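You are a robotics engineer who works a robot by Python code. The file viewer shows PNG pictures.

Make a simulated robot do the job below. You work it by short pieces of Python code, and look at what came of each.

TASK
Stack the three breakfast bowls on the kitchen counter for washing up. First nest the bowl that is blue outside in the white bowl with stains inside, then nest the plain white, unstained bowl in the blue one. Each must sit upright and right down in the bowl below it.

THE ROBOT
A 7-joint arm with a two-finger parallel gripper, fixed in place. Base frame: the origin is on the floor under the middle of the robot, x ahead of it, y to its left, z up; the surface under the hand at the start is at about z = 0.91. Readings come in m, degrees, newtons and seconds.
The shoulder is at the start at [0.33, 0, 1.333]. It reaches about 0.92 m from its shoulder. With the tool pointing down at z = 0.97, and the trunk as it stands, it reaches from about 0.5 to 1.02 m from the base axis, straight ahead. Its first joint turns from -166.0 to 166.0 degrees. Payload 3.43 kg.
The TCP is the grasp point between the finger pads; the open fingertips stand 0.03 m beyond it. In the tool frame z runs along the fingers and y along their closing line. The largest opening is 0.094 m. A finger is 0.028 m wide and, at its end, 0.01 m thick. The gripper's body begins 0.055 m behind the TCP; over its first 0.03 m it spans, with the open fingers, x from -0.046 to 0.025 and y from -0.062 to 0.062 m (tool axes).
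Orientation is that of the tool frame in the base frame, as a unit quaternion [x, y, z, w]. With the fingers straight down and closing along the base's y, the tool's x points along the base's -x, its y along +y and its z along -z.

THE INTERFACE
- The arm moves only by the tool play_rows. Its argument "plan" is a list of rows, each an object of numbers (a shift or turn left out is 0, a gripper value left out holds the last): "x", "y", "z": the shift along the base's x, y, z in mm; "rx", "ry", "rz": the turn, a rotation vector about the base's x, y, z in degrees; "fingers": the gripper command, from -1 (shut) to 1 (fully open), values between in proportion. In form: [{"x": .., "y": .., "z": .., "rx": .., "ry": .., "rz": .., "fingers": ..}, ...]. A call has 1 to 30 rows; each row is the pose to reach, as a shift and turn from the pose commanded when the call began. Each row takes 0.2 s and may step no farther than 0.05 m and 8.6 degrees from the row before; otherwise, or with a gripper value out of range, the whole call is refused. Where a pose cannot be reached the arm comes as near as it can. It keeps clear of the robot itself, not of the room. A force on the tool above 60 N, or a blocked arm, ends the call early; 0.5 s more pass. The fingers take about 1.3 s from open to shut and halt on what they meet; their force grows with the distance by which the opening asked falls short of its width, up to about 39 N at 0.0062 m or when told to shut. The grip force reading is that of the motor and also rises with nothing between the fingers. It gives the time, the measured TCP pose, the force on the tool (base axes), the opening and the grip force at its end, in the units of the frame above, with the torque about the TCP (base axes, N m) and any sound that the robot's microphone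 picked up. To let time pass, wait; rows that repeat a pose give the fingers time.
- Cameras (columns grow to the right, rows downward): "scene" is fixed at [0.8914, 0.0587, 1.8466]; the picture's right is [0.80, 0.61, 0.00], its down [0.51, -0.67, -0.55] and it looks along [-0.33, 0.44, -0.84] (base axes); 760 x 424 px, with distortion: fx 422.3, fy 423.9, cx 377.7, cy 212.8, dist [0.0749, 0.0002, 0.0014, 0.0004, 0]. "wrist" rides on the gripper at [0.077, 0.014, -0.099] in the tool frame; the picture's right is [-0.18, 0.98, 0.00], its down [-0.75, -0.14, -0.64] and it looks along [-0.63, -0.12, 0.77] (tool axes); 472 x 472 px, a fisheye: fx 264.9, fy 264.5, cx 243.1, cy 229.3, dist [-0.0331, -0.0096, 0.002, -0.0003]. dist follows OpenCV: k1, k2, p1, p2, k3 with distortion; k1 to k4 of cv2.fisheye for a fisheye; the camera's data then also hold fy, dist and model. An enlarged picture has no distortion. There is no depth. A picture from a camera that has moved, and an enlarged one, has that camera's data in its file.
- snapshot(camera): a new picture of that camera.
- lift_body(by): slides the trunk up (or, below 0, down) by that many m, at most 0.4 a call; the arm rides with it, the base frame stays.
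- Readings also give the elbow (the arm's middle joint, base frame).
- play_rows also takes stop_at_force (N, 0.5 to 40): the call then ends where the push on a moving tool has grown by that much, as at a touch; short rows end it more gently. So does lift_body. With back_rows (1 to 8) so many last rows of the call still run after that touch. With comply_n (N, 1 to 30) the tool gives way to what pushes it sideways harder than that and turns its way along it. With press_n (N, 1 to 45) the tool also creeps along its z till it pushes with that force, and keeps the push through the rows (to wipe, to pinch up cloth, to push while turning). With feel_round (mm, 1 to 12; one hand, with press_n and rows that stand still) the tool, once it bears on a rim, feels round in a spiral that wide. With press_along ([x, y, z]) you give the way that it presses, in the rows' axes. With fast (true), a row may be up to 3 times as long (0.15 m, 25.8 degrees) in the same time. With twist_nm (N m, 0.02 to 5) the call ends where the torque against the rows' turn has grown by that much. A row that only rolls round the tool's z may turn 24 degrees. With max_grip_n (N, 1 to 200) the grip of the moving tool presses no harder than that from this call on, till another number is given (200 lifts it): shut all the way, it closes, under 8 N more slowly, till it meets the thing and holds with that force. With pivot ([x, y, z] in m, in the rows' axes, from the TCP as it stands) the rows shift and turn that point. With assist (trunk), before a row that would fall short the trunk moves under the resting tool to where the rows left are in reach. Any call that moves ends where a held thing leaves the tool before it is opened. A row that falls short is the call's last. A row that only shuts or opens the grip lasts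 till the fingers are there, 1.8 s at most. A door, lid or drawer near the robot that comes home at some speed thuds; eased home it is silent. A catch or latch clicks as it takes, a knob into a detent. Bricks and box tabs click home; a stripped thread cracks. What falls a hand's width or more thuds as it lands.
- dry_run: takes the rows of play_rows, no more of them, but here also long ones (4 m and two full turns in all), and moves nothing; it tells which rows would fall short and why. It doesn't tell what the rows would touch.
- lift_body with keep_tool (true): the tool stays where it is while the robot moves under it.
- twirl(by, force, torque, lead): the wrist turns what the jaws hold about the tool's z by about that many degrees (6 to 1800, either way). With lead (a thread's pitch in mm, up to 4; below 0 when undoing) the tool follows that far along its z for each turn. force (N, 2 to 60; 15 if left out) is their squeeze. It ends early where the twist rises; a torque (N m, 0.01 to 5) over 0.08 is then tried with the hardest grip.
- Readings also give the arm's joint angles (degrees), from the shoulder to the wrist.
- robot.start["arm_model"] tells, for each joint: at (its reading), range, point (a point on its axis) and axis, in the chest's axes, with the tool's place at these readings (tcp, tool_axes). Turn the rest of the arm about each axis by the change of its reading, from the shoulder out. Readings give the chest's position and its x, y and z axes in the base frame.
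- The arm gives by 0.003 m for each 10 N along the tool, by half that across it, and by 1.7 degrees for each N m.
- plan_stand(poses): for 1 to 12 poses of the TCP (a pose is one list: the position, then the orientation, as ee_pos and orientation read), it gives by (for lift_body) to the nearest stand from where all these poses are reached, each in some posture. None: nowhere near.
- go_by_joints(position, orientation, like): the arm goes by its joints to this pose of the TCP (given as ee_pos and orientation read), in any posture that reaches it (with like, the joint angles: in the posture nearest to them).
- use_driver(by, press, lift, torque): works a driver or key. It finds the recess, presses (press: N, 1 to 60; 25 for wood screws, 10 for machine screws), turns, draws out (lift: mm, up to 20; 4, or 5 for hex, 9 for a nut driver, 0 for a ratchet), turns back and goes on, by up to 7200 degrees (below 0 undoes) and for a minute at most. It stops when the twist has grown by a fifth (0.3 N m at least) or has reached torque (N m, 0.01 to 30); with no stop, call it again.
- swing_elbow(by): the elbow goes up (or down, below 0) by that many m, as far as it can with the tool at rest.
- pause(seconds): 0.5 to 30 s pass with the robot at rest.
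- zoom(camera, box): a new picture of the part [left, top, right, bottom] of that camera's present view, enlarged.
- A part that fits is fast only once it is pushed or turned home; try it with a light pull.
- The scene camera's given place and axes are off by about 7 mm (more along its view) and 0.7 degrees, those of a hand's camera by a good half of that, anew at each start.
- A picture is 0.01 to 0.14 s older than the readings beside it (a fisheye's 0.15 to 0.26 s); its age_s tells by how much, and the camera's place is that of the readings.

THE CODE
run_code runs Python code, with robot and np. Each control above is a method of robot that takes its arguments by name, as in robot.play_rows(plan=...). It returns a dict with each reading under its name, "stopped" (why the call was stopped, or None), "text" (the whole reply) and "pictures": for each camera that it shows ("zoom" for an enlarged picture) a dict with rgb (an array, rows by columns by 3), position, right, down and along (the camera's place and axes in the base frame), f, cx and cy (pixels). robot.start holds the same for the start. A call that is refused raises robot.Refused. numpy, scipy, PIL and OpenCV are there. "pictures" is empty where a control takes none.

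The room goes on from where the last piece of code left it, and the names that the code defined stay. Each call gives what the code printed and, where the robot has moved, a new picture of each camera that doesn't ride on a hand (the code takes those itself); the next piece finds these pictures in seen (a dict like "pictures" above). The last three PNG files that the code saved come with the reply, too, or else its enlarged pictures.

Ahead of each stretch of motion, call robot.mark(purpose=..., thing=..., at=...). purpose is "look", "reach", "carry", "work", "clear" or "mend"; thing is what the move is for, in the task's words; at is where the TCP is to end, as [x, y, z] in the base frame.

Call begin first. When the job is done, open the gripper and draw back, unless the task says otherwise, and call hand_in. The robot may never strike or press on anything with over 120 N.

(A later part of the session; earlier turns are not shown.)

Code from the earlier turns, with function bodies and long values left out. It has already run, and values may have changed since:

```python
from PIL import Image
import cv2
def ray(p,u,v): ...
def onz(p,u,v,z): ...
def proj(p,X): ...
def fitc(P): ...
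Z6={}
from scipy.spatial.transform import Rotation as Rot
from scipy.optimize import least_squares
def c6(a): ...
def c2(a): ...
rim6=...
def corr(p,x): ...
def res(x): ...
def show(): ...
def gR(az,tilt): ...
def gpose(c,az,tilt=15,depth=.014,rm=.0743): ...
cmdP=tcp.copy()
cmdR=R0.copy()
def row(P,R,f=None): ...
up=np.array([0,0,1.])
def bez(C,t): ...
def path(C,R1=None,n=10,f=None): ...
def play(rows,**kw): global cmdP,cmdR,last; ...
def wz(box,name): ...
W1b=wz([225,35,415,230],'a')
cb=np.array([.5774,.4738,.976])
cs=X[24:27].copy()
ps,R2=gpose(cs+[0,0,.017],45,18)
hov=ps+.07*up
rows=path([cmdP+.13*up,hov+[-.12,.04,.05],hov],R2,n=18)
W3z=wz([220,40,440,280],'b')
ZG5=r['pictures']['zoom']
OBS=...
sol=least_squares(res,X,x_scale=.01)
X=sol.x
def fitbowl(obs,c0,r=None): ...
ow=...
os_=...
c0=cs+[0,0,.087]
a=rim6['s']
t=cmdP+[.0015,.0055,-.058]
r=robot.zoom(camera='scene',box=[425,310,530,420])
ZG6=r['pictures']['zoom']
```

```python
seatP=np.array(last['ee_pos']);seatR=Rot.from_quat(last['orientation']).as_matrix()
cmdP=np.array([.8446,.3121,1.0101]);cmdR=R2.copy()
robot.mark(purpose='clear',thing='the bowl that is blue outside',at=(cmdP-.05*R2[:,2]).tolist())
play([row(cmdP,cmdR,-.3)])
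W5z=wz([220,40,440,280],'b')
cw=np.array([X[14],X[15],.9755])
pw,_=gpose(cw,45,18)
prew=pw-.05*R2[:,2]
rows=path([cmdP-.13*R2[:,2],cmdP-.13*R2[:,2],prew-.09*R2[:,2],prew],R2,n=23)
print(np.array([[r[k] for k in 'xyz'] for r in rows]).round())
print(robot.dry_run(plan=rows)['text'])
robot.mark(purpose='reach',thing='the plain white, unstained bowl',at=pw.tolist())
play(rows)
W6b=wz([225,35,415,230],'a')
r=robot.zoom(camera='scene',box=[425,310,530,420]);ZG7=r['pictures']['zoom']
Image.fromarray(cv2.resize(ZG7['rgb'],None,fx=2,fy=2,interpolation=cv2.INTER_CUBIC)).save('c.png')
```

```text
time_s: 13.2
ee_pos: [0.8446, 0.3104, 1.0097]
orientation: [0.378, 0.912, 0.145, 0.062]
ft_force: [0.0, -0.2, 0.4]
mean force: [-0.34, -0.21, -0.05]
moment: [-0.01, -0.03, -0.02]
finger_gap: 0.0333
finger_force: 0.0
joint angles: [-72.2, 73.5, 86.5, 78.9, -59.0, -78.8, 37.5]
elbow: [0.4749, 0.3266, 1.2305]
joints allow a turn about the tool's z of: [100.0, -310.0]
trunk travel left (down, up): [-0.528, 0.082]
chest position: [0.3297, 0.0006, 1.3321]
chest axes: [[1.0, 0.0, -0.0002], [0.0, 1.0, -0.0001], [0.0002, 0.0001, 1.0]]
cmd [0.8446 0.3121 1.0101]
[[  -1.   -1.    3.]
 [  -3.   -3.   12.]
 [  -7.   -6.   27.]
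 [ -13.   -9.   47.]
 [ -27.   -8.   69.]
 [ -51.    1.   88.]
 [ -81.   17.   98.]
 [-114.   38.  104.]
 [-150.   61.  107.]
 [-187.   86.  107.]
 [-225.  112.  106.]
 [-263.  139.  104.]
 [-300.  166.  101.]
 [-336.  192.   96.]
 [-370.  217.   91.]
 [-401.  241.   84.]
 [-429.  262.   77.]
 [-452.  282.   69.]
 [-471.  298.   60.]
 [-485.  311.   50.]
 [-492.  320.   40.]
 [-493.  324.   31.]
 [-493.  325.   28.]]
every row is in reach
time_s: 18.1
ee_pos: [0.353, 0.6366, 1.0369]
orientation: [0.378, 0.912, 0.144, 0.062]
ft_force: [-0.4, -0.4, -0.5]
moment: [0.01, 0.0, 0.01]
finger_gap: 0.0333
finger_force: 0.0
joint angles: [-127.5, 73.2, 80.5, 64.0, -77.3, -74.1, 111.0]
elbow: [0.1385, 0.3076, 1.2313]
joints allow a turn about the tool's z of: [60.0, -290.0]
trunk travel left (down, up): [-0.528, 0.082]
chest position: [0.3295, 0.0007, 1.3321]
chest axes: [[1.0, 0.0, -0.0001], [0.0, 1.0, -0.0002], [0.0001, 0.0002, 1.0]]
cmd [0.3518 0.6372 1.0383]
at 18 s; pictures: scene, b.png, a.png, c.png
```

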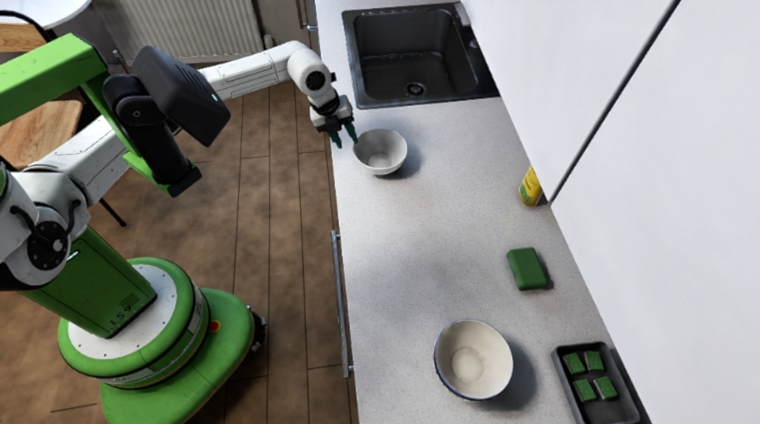

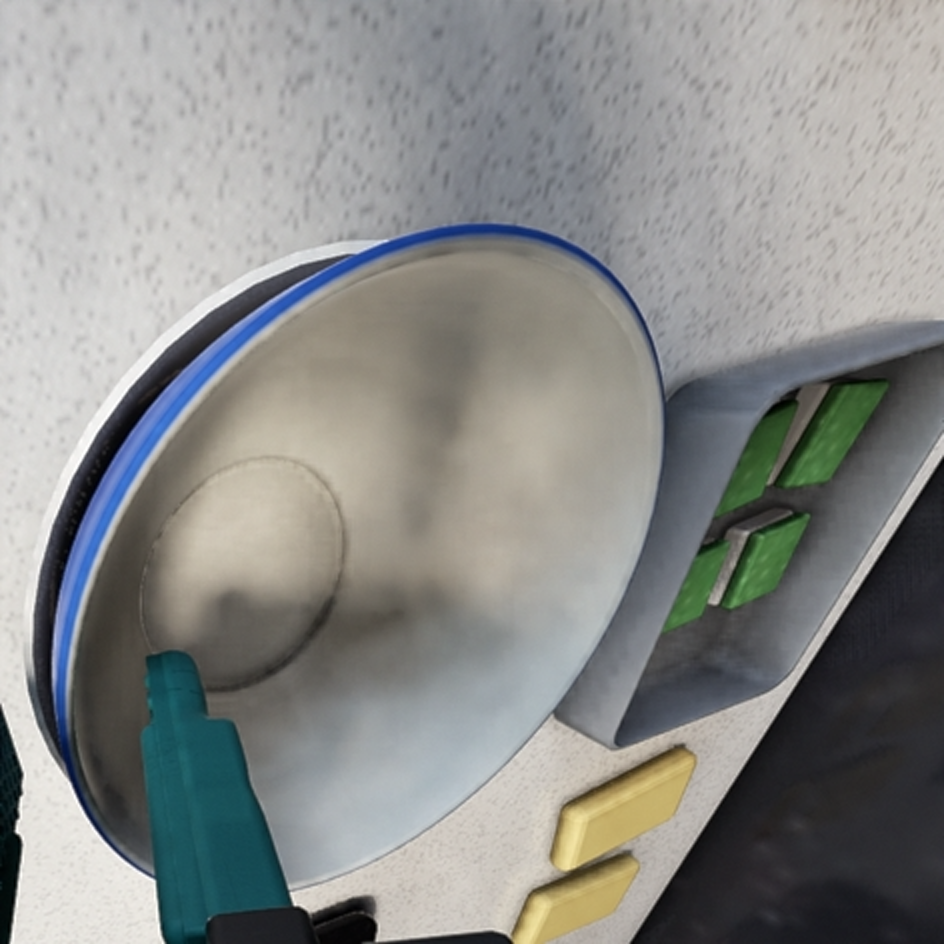

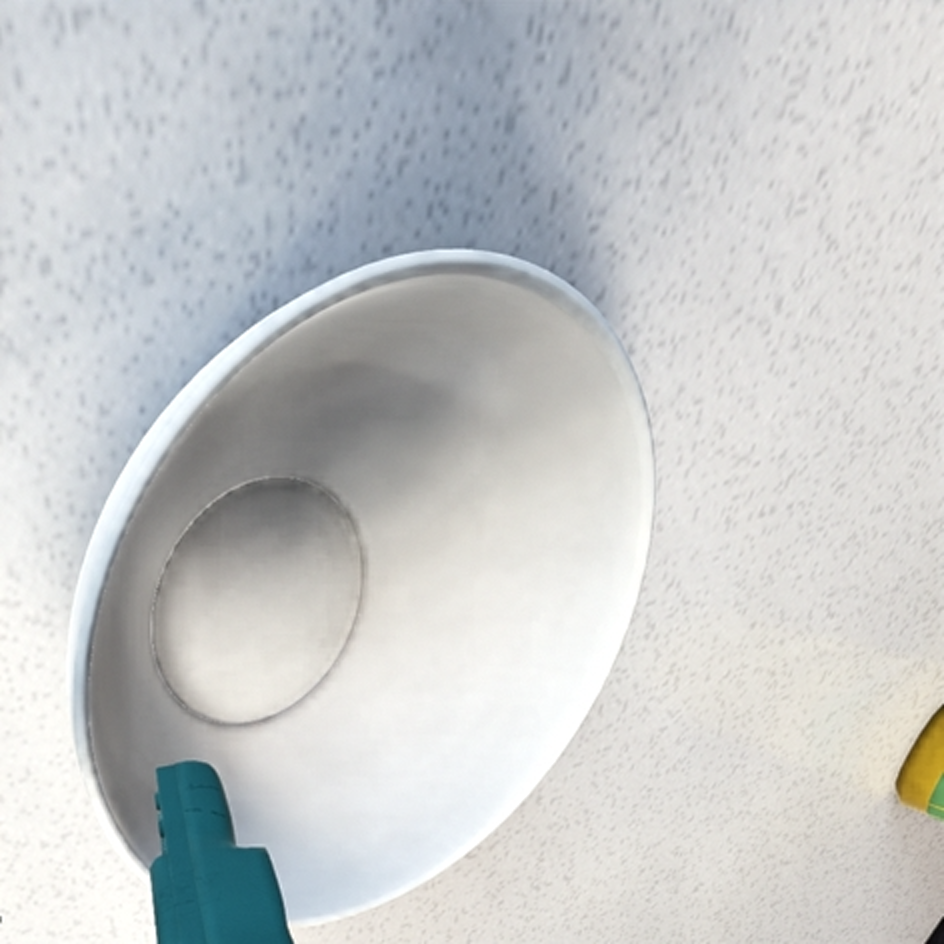

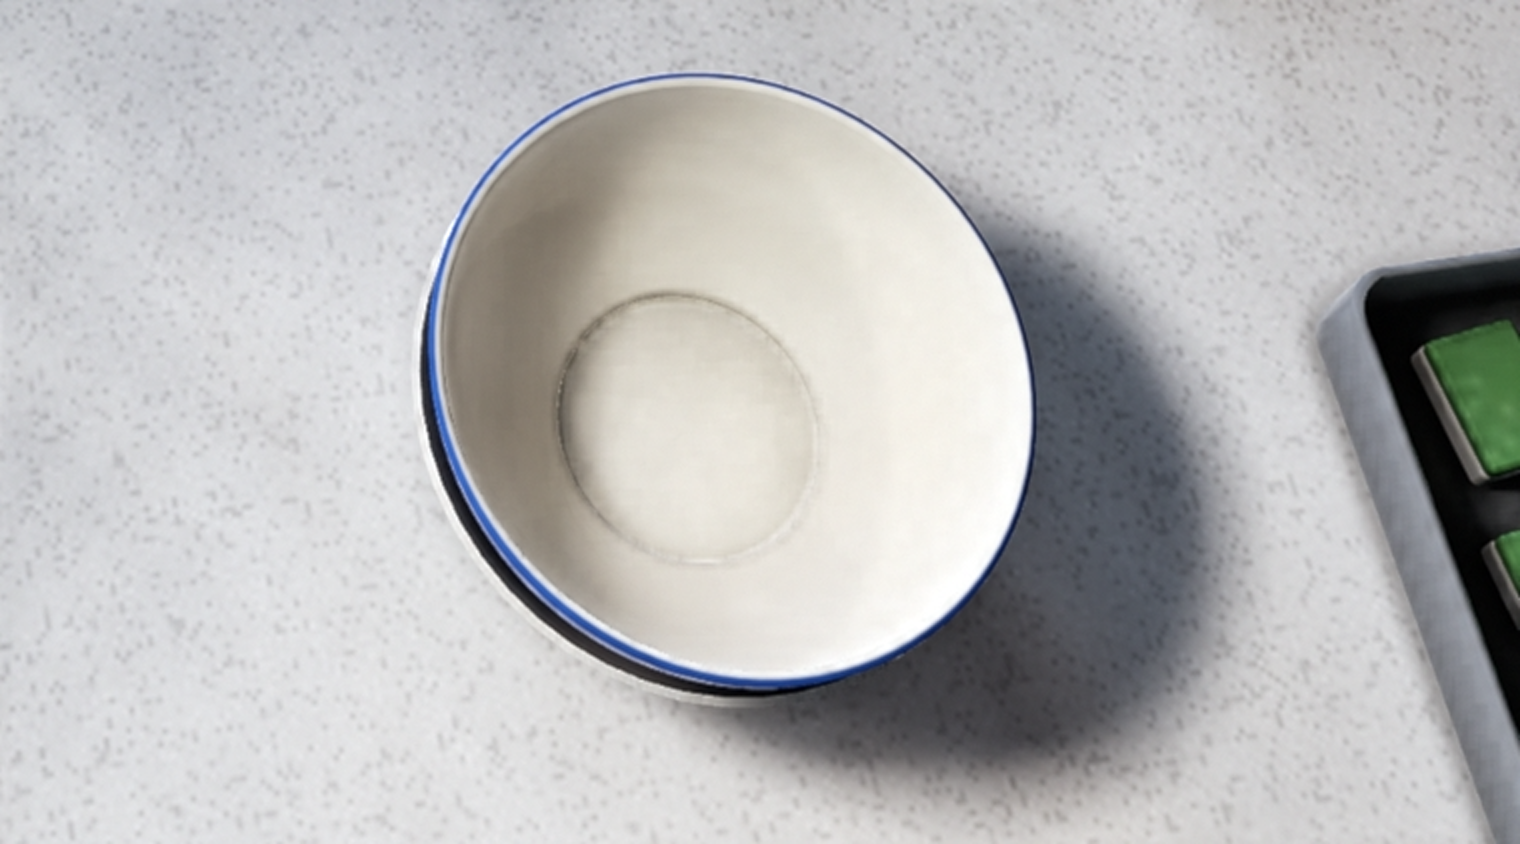

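```python
o7=[(ZG7,c2([(429,340),(445,240),(495,160),(580,98),(700,72),(820,99),(920,165),(1000,275),(1036,410),(1015,530),(950,620),(870,671),(770,688),(650,663),(540,590),(460,470)]),'rim'),
(ZG7,c2([(559,400),(590,327),(670,294),(750,317),(805,380),(819,450),(785,525),(700,563),(620,535),(572,470)]),'bot')]
fitbowl(o7,cs+[0,0,.03])
fitbowl([(W5z,a,k) for _,a,k in ow],cs+[0,0,.03])
a=c2([(24,640),(32,560),(62,470),(110,392),(170,327),(240,276),(310,247),(370,239)]);print(fitc(onz(corr(W5z,X),a[:,0],a[:,1],.970)))
o6=[(W6b,c2([(70,670),(85,570),(130,460),(200,367),(280,306),(360,266),(450,249),(530,263),(600,311),(640,385),(655,480),(635,610),(575,735),(490,835),(400,897),(320,923),(130,848),(85,770)]),'rim'),
(W6b,c2([(152,625),(170,555),(220,497),(285,477),(340,503),(362,565),(345,640),(295,702),(235,725),(175,695)]),'bot')]
cw2,_=fitbowl(o6,cw)
fitbowl([(p,a,k) for p,a,n,k in OBS if p is W1b],cb)
print(cw,cb)
```

```text
c [0.9015 0.3664 0.9912] lean deg [ 0.4756 -0.185 ] rms 0.3496318838079433
c [0.898  0.3641 0.9976] lean deg [-0.2352 -0.34  ] rms 0.46736454196879784
(array([0.898 , 0.3643]), np.float64(0.0759199323665428), np.float64(7.490342831140252e-05))
c [0.4206 0.7037 0.9736] lean deg [-1.1566  0.6191] rms 0.7839145004085363
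c [0.5769 0.4739 0.9755] lean deg [-0.2269 -0.7417] rms 0.3103768783715187
[0.4188 0.7042 0.9755] [0.5774 0.4738 0.976 ]
at 18 s; pictures: none, as the robot has not moved
```

```python
cw=np.array([.4210,.7037,.9748])
pw,_=gpose(cw,45,18,depth=.0125)
off=cmdP-np.array(last['ee_pos'])
robot.mark(purpose='reach',thing='the plain white, unstained bowl',at=pw.tolist())
rows=path([pw+off],n=5)
rows[-1]['fingers']=-.45;rows[-2]['fingers']=-.45
rows.append(row(pw+off,cmdR,-1))
play(rows)
W7=wz(None,'a');W7z=wz([180,110,300,230],'b')
```

```text
time_s: 20.4
ee_pos: [0.3629, 0.6468, 0.9932]
orientation: [0.379, 0.911, 0.146, 0.062]
ft_force: [1.2, 0.7, 1.1]
moment: [0.09, -0.04, -0.07]
finger_gap: 0.0051
finger_force: 38.7
joint angles: [-124.4, 70.5, 81.9, 58.1, -76.6, -69.6, 113.7]
elbow: [0.1615, 0.3112, 1.2146]
joints allow a turn about the tool's z of: [60.0, -290.0]
trunk travel left (down, up): [-0.528, 0.082]
chest position: [0.3295, 0.0006, 1.3321]
chest axes: [[1.0, 0.0, -0.0001], [0.0, 1.0, -0.0002], [0.0001, 0.0002, 1.0]]
cmd [0.3635 0.6479 0.9928]
at 20 s; pictures: scene, a.png, b.png
```

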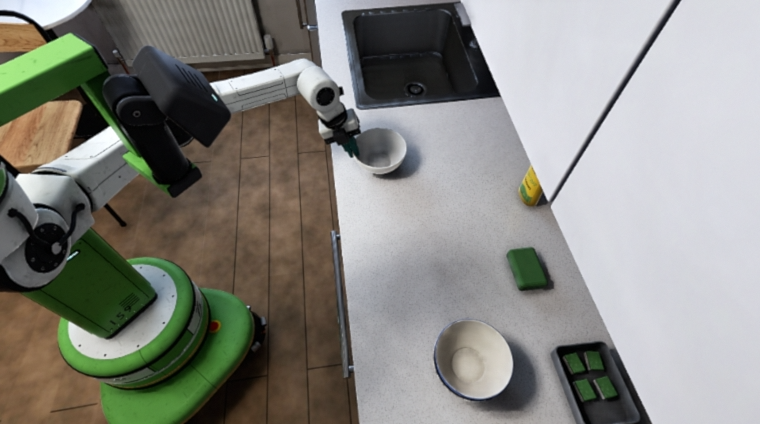

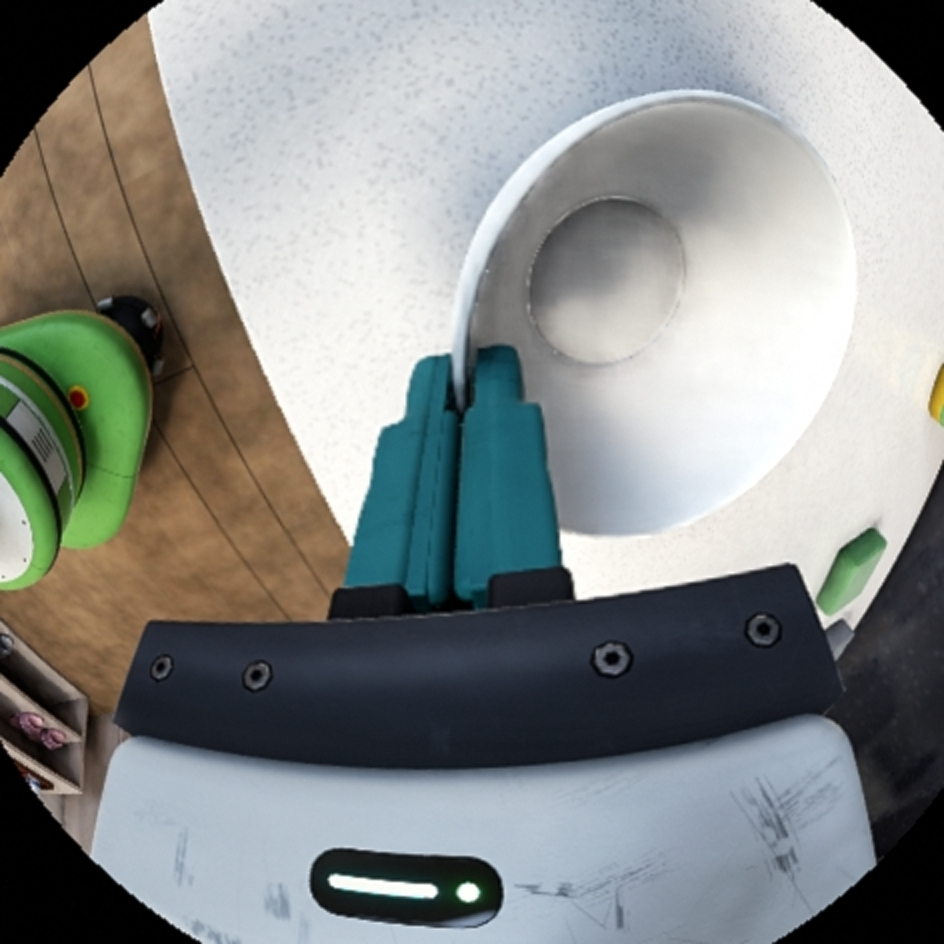

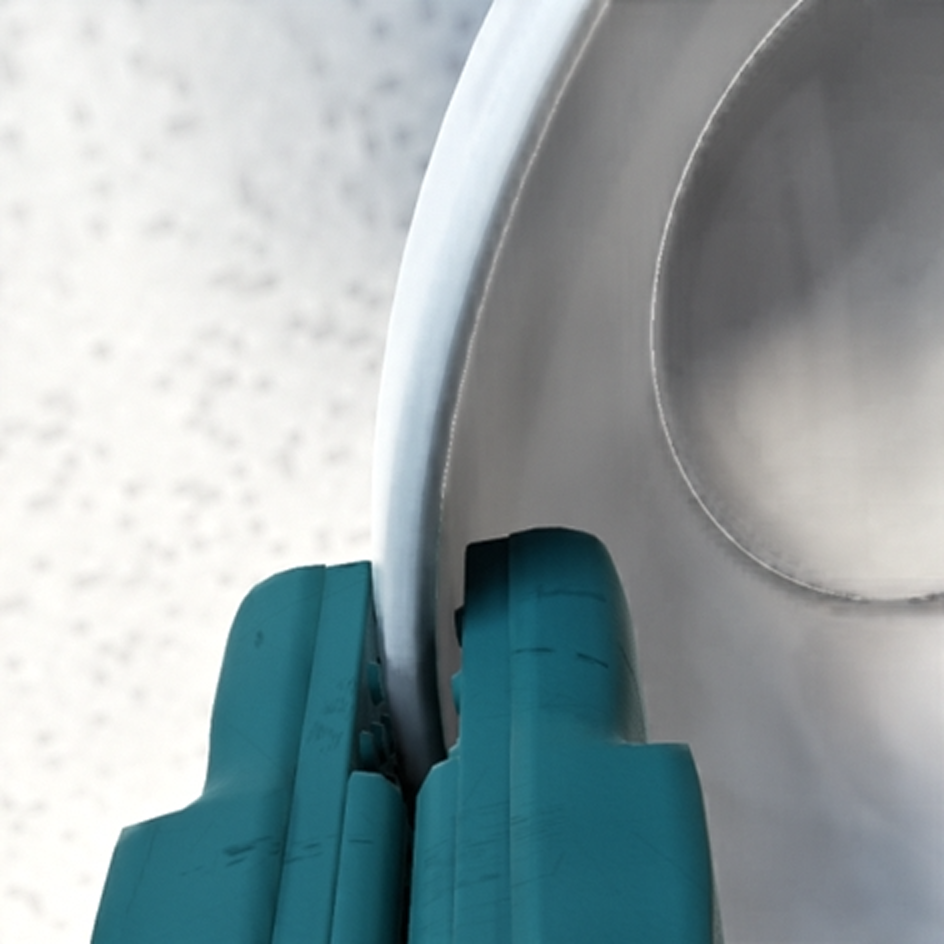

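```python
hov=np.array([.8446,.3121,1.092])
robot.mark(purpose='carry',thing='the plain white, unstained bowl',at=[.8446,.3121,1.028])
rows=path([cmdP+.15*up,hov+[-.07,.04,.085],hov],R2,n=23)
print((np.array([[r[k] for k in 'xyz'] for r in rows])/1000+cmdP)[10:])
print(robot.dry_run(plan=rows)['text'])
play(rows)
W8=wz(None,'a')
W8z=wz([220,40,440,280],'b')
r=robot.zoom(camera='scene',box=[425,300,530,410]);ZG8=r['pictures']['zoom']
Image.fromarray(cv2.resize(ZG8['rgb'],None,fx=2,fy=2,interpolation=cv2.INTER_CUBIC)).save('c.png')
```

```text
[[0.566  0.5033 1.1287]
 [0.602  0.4779 1.1337]
 [0.6379 0.4526 1.1367]
 [0.6728 0.4281 1.1376]
 [0.7062 0.4048 1.1366]
 [0.7373 0.3833 1.1338]
 [0.7654 0.3639 1.1292]
 [0.7899 0.3473 1.123 ]
 [0.8103 0.3337 1.1156]
 [0.826  0.3235 1.1076]
 [0.8368 0.3168 1.0999]
 [0.8427 0.3132 1.0941]
 [0.8446 0.3121 1.092 ]]
every row is in reach
time_s: 25.4
ee_pos: [0.8441, 0.3108, 1.0906]
orientation: [0.377, 0.913, 0.146, 0.06]
ft_force: [0.4, 0.2, -3.2]
moment: [-0.15, 0.17, -0.02]
finger_gap: 0.0051
finger_force: 38.8
joint angles: [-72.2, 78.2, 79.9, 81.9, -62.5, -87.0, 37.8]
elbow: [0.4776, 0.3367, 1.2628]
joints allow a turn about the tool's z of: [40.0, -240.0]
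trunk travel left (down, up): [-0.528, 0.082]
chest position: [0.3298, 0.0006, 1.3316]
chest axes: [[1.0, 0.0, -0.0003], [0.0, 1.0, -0.0002], [0.0003, 0.0002, 1.0]]
cmd [0.8446 0.3121 1.092 ]
at 25 s; pictures: scene, a.png, b.png, c.png
```

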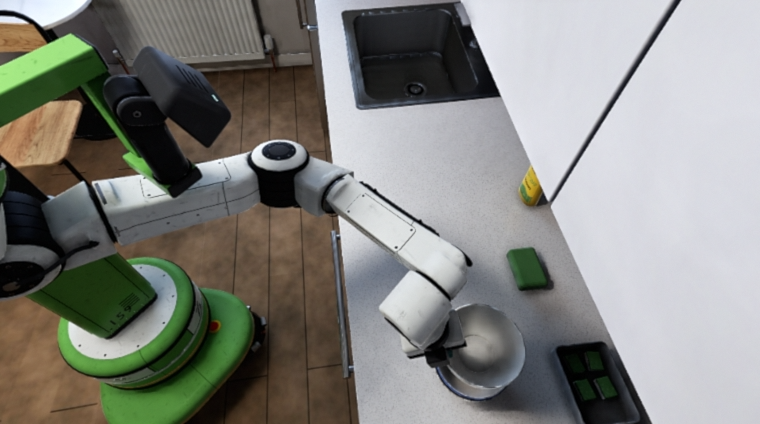

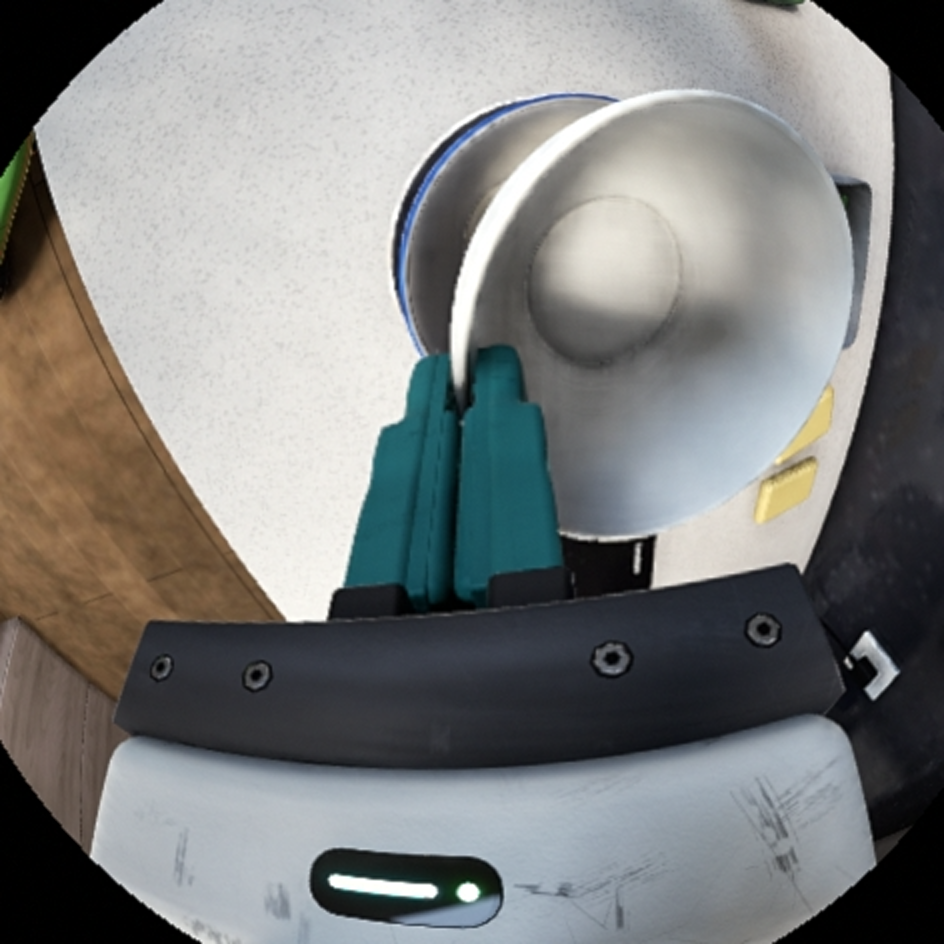

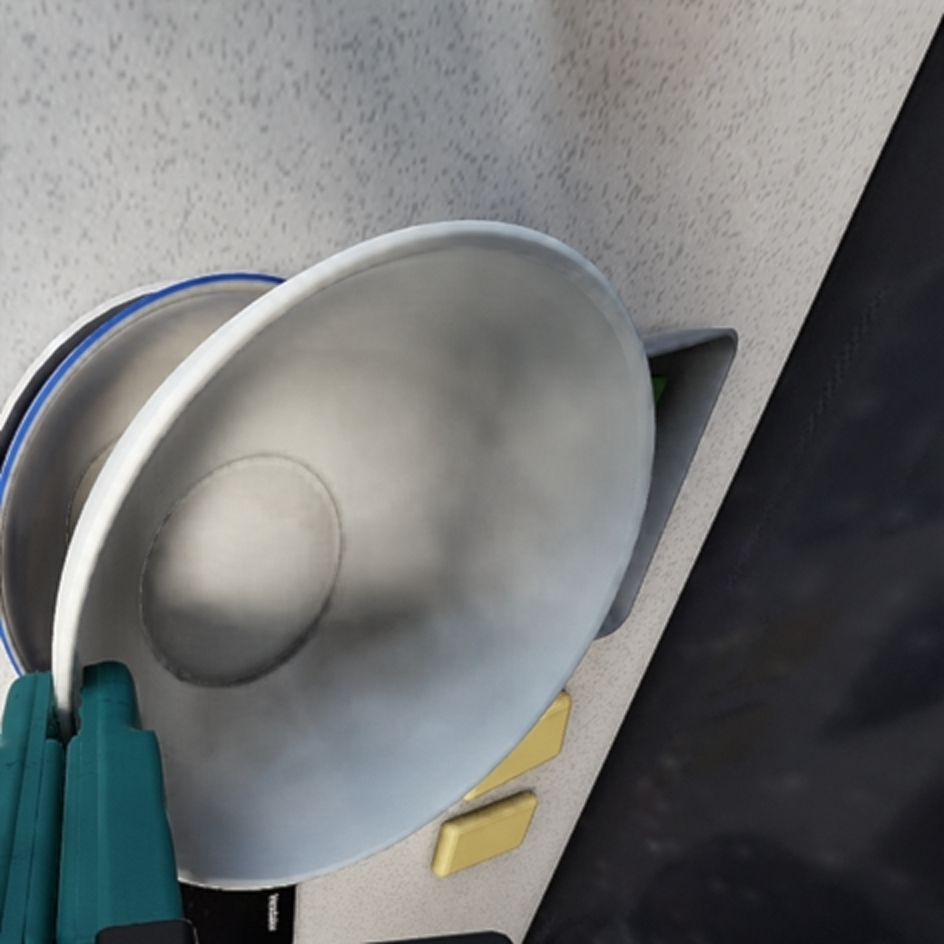

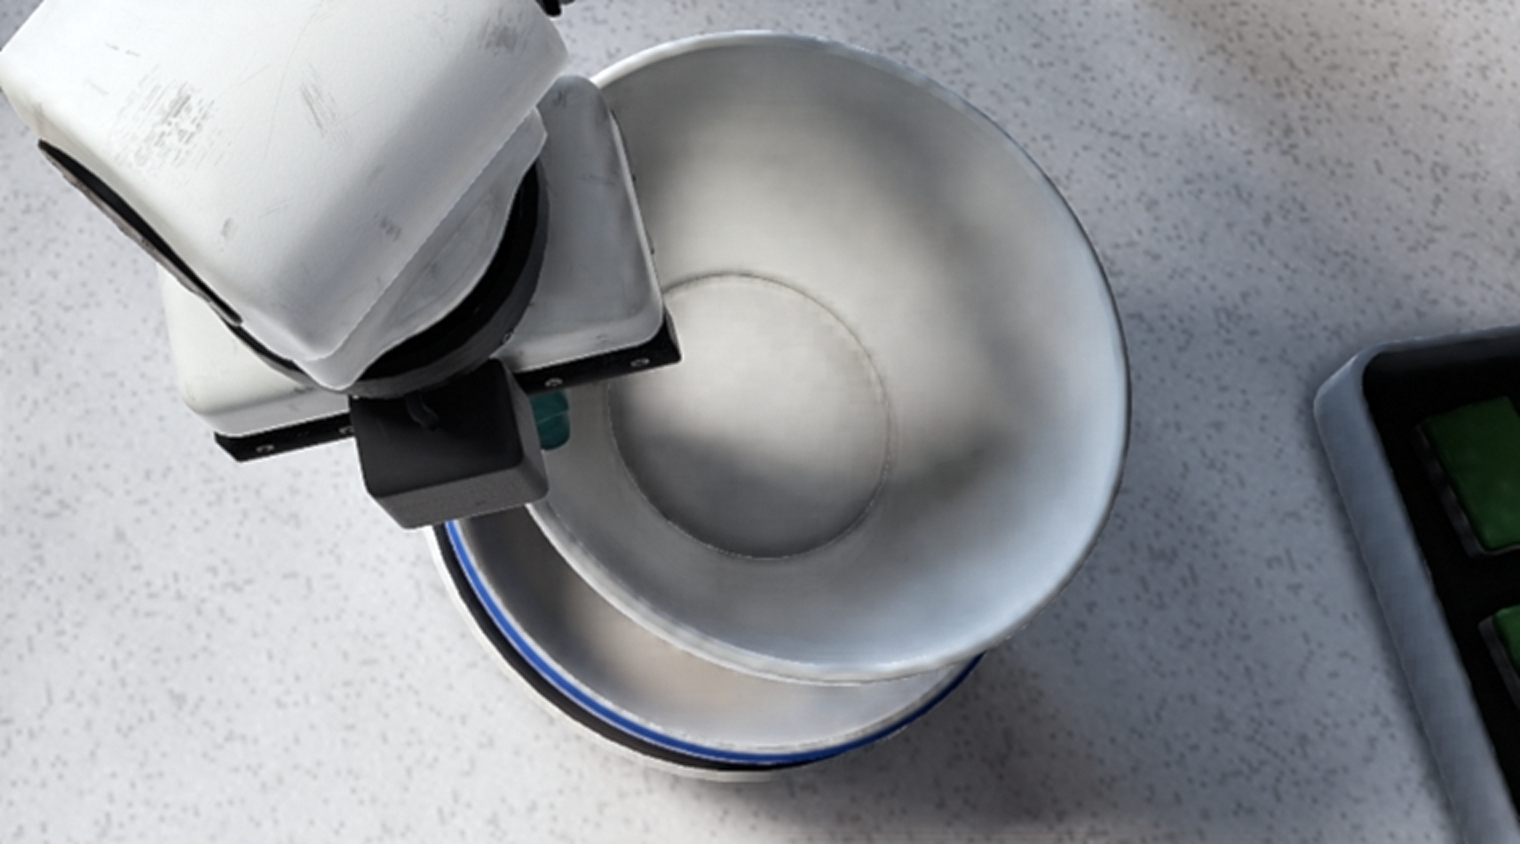

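```python
o8=[(W8z,c2([(70,580),(108,482),(168,396),(240,322),(320,267),(400,232),(475,220),(555,238),(612,285),(645,350),(655,430),(641,535),(596,640),(535,725),(465,797),(375,854),(255,890),(185,884)]),'rim'),
(W8z,c2([(142,600),(160,533),(210,475),(272,454),(320,479),(341,535),(328,598),(283,659),(220,686),(165,665)]),'bot')]
o8s=[(ZG8,c2([(595,77),(670,42),(755,30),(860,46),(960,98),(1055,190),(1112,295),(1131,400),(1113,505),(1055,597),(965,660),(850,686),(735,668),(630,615),(535,522)]),'rim'),
(ZG8,c2([(665,290),(735,273),(815,298),(870,360),(890,430),(862,510),(770,558),(685,532),(628,467),(610,405)]),'bot')]
c0=cs+[0,0,.107]
fitbowl(o8,c0);fitbowl(o8s,c0);fitbowl(o8+o8s,c0)
a=c2([(18,674),(2,640),(2,470),(35,398),(90,335),(150,293),(230,273),(280,279)]);print(fitc(onz(corr(W8z,X),a[:,0],a[:,1],.9965)))
```

```text
c [0.8981 0.3649 1.0762] lean deg [-0.4001 -0.203 ] rms 0.4532633344786743
c [0.9013 0.3669 1.0714] lean deg [ 0.0085 -0.5864] rms 0.3592520098448771
c [0.8997 0.3656 1.0747] lean deg [-0.9108 -0.0325] rms 0.8653386402391321
(array([0.8972, 0.3642]), np.float64(0.07463053463280207), np.float64(0.00010831783484854068))
at 25 s; pictures: none, as the robot has not moved
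```

```python
t=cmdP+[-.0003,-.0003,-.052]
play(path([t],n=5))
keep=cmdP.copy()
play([row(cmdP-.0015*k*up,cmdR) for k in range(1,15)],stop_at_force=3.5)
W9=wz(None,'a')
W9z=wz([180,110,300,230],'b')
r=robot.zoom(camera='scene',box=[425,310,530,420]);ZG9=r['pictures']['zoom']
Image.fromarray(cv2.resize(ZG9['rgb'],None,fx=2,fy=2,interpolation=cv2.INTER_CUBIC)).save('c.png')
```

```text
time_s: 26.9
ee_pos: [0.8431, 0.3111, 1.0386]
orientation: [0.378, 0.912, 0.144, 0.061]
ft_force: [0.7, 0.2, -3.7]
moment: [-0.19, 0.18, -0.03]
finger_gap: 0.0051
finger_force: 39.3
joint angles: [-72.6, 74.6, 83.4, 80.7, -59.6, -82.6, 37.8]
elbow: [0.4735, 0.3346, 1.2401]
joints allow a turn about the tool's z of: [80.0, -310.0]
trunk travel left (down, up): [-0.528, 0.082]
chest position: [0.3298, 0.0006, 1.3317]
chest axes: [[1.0, 0.0, -0.0003], [0.0, 1.0, -0.0002], [0.0003, 0.0002, 1.0]]
cmd [0.8443 0.3118 1.04  ]
time_s: 28.3
ee_pos: [0.8438, 0.3105, 1.0354]
orientation: [0.376, 0.913, 0.149, 0.059]
ft_force: [1.3, 0.5, -1.3]
moment: [-0.11, 0.18, -0.04]
finger_gap: 0.0051
finger_force: 39.0
joint angles: [-72.4, 74.5, 83.6, 80.9, -58.9, -82.5, 37.3]
elbow: [0.4711, 0.3283, 1.2375]
joints allow a turn about the tool's z of: [90.0, -310.0]
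trunk travel left (down, up): [-0.528, 0.082]
chest position: [0.3297, 0.0006, 1.3317]
chest axes: [[1.0, 0.0, -0.0002], [0.0, 1.0, -0.0002], [0.0002, 0.0002, 1.0]]
stopped in row 5: the force on the tool changed by as much as was asked; the commanded pose now lies on the row's line, as far along as the tool got
cmd [0.8438 0.3105 1.0354]
at 28 s; pictures: scene, a.png, b.png, c.png
```

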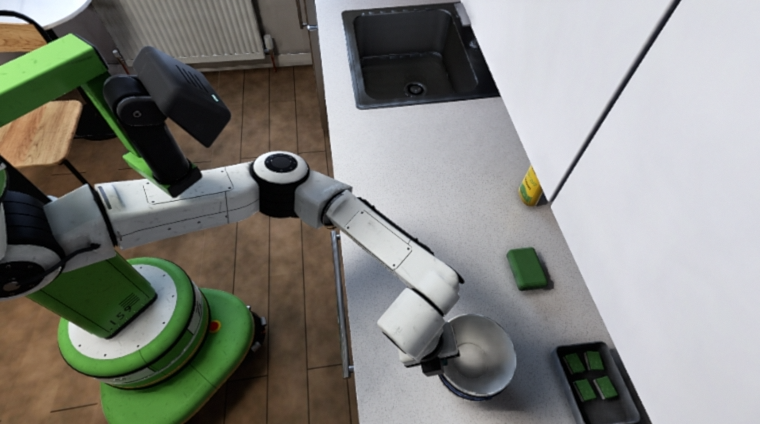

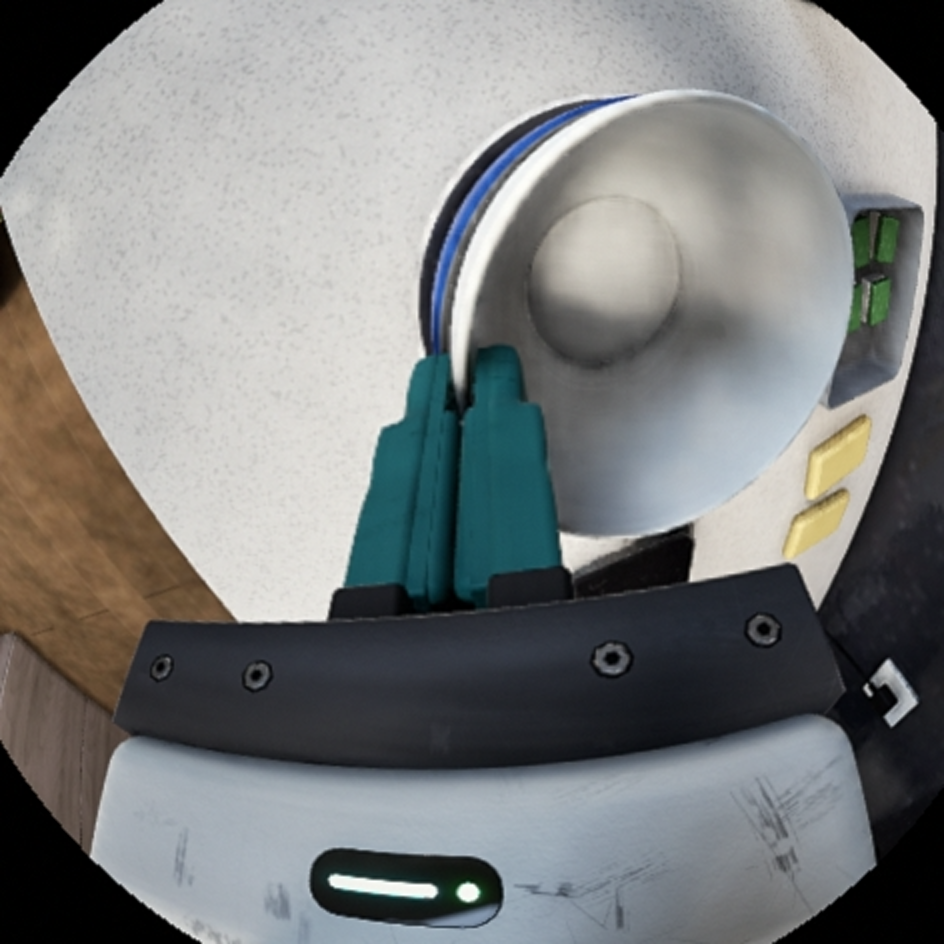

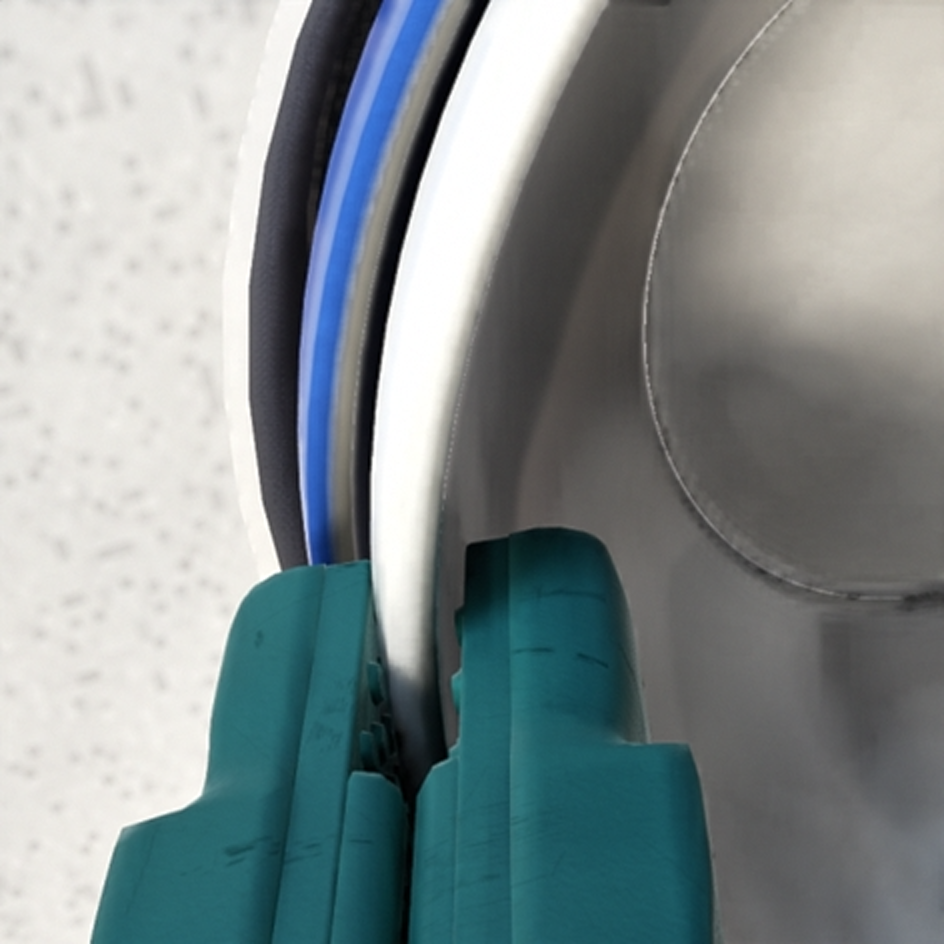

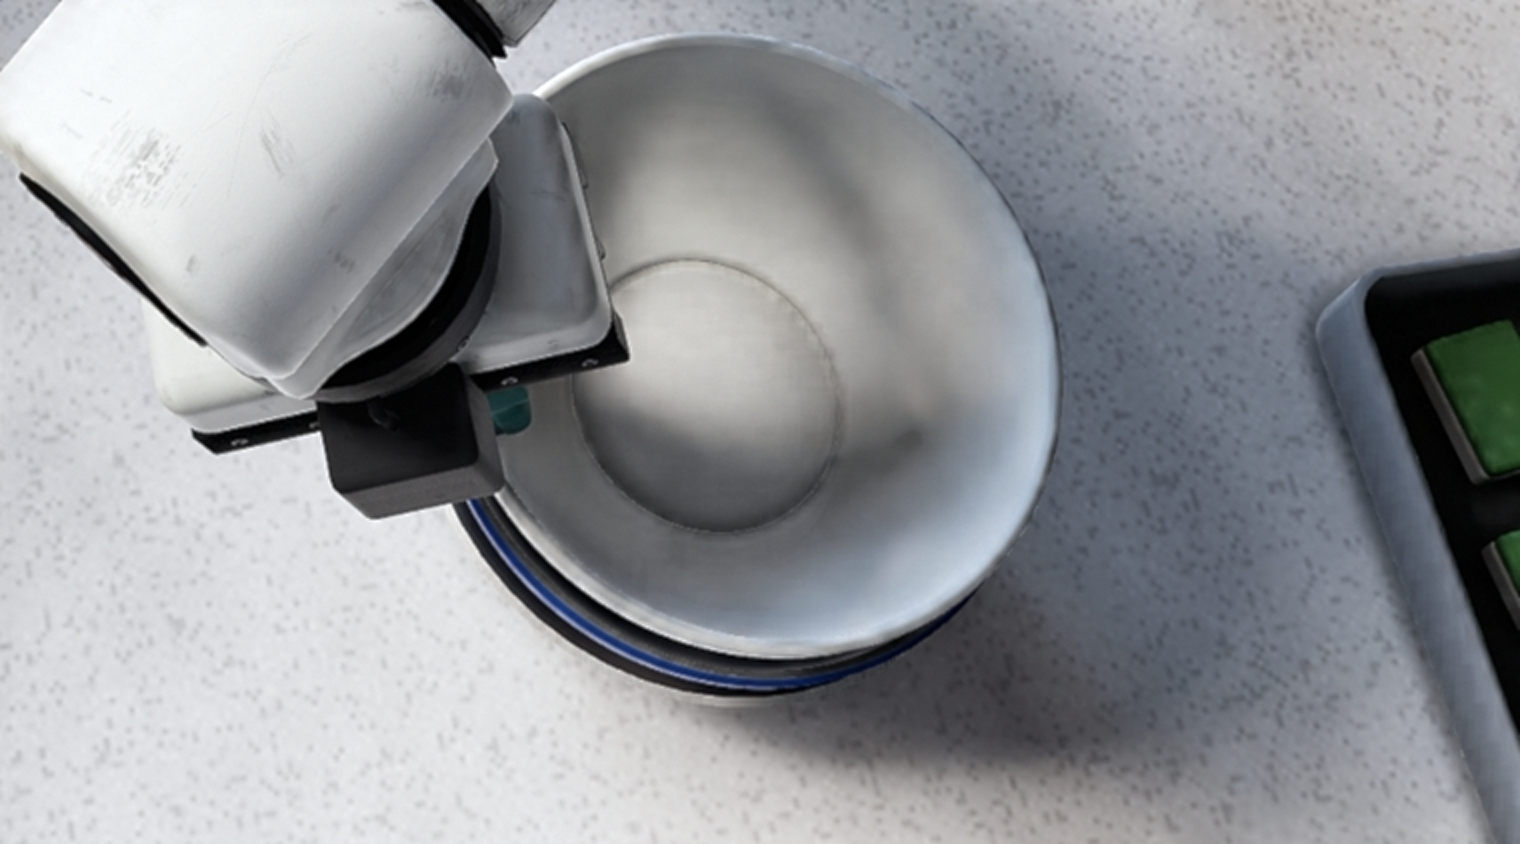

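```python
cmdP=np.array([keep[0],keep[1],last['ee_pos'][2]]);cmdR=R2.copy()
endP=np.array([.74,.30,1.15])
robot.mark(purpose='clear',thing='the plain white, unstained bowl',at=endP.tolist())
play([row(cmdP,cmdR,-.3)])
W10z=wz([220,40,440,280],'a')
W10=wz([180,110,300,230],'b')
r=robot.zoom(camera='scene',box=[425,310,530,420]);ZG10=r['pictures']['zoom']
Image.fromarray(cv2.resize(ZG10['rgb'],None,fx=2,fy=2,interpolation=cv2.INTER_CUBIC)).save('c.png')
```

```text
time_s: 29.4
ee_pos: [0.8436, 0.3099, 1.0362]
orientation: [0.377, 0.913, 0.143, 0.061]
ft_force: [0.2, 0.8, 0.1]
mean force: [-0.17, 0.27, 0.06]
moment: [-0.02, -0.02, 0.01]
finger_gap: 0.033
finger_force: 0.1
joint angles: [-72.4, 74.3, 83.3, 80.5, -59.4, -82.6, 37.7]
elbow: [0.4721, 0.3292, 1.238]
joints allow a turn about the tool's z of: [90.0, -310.0]
trunk travel left (down, up): [-0.528, 0.082]
chest position: [0.3296, 0.0006, 1.3317]
chest axes: [[1.0, 0.0, -0.0002], [0.0, 1.0, -0.0001], [0.0002, 0.0001, 1.0]]
cmd [0.8443 0.3118 1.0354]
at 29 s; pictures: scene, a.png, b.png, c.png
```

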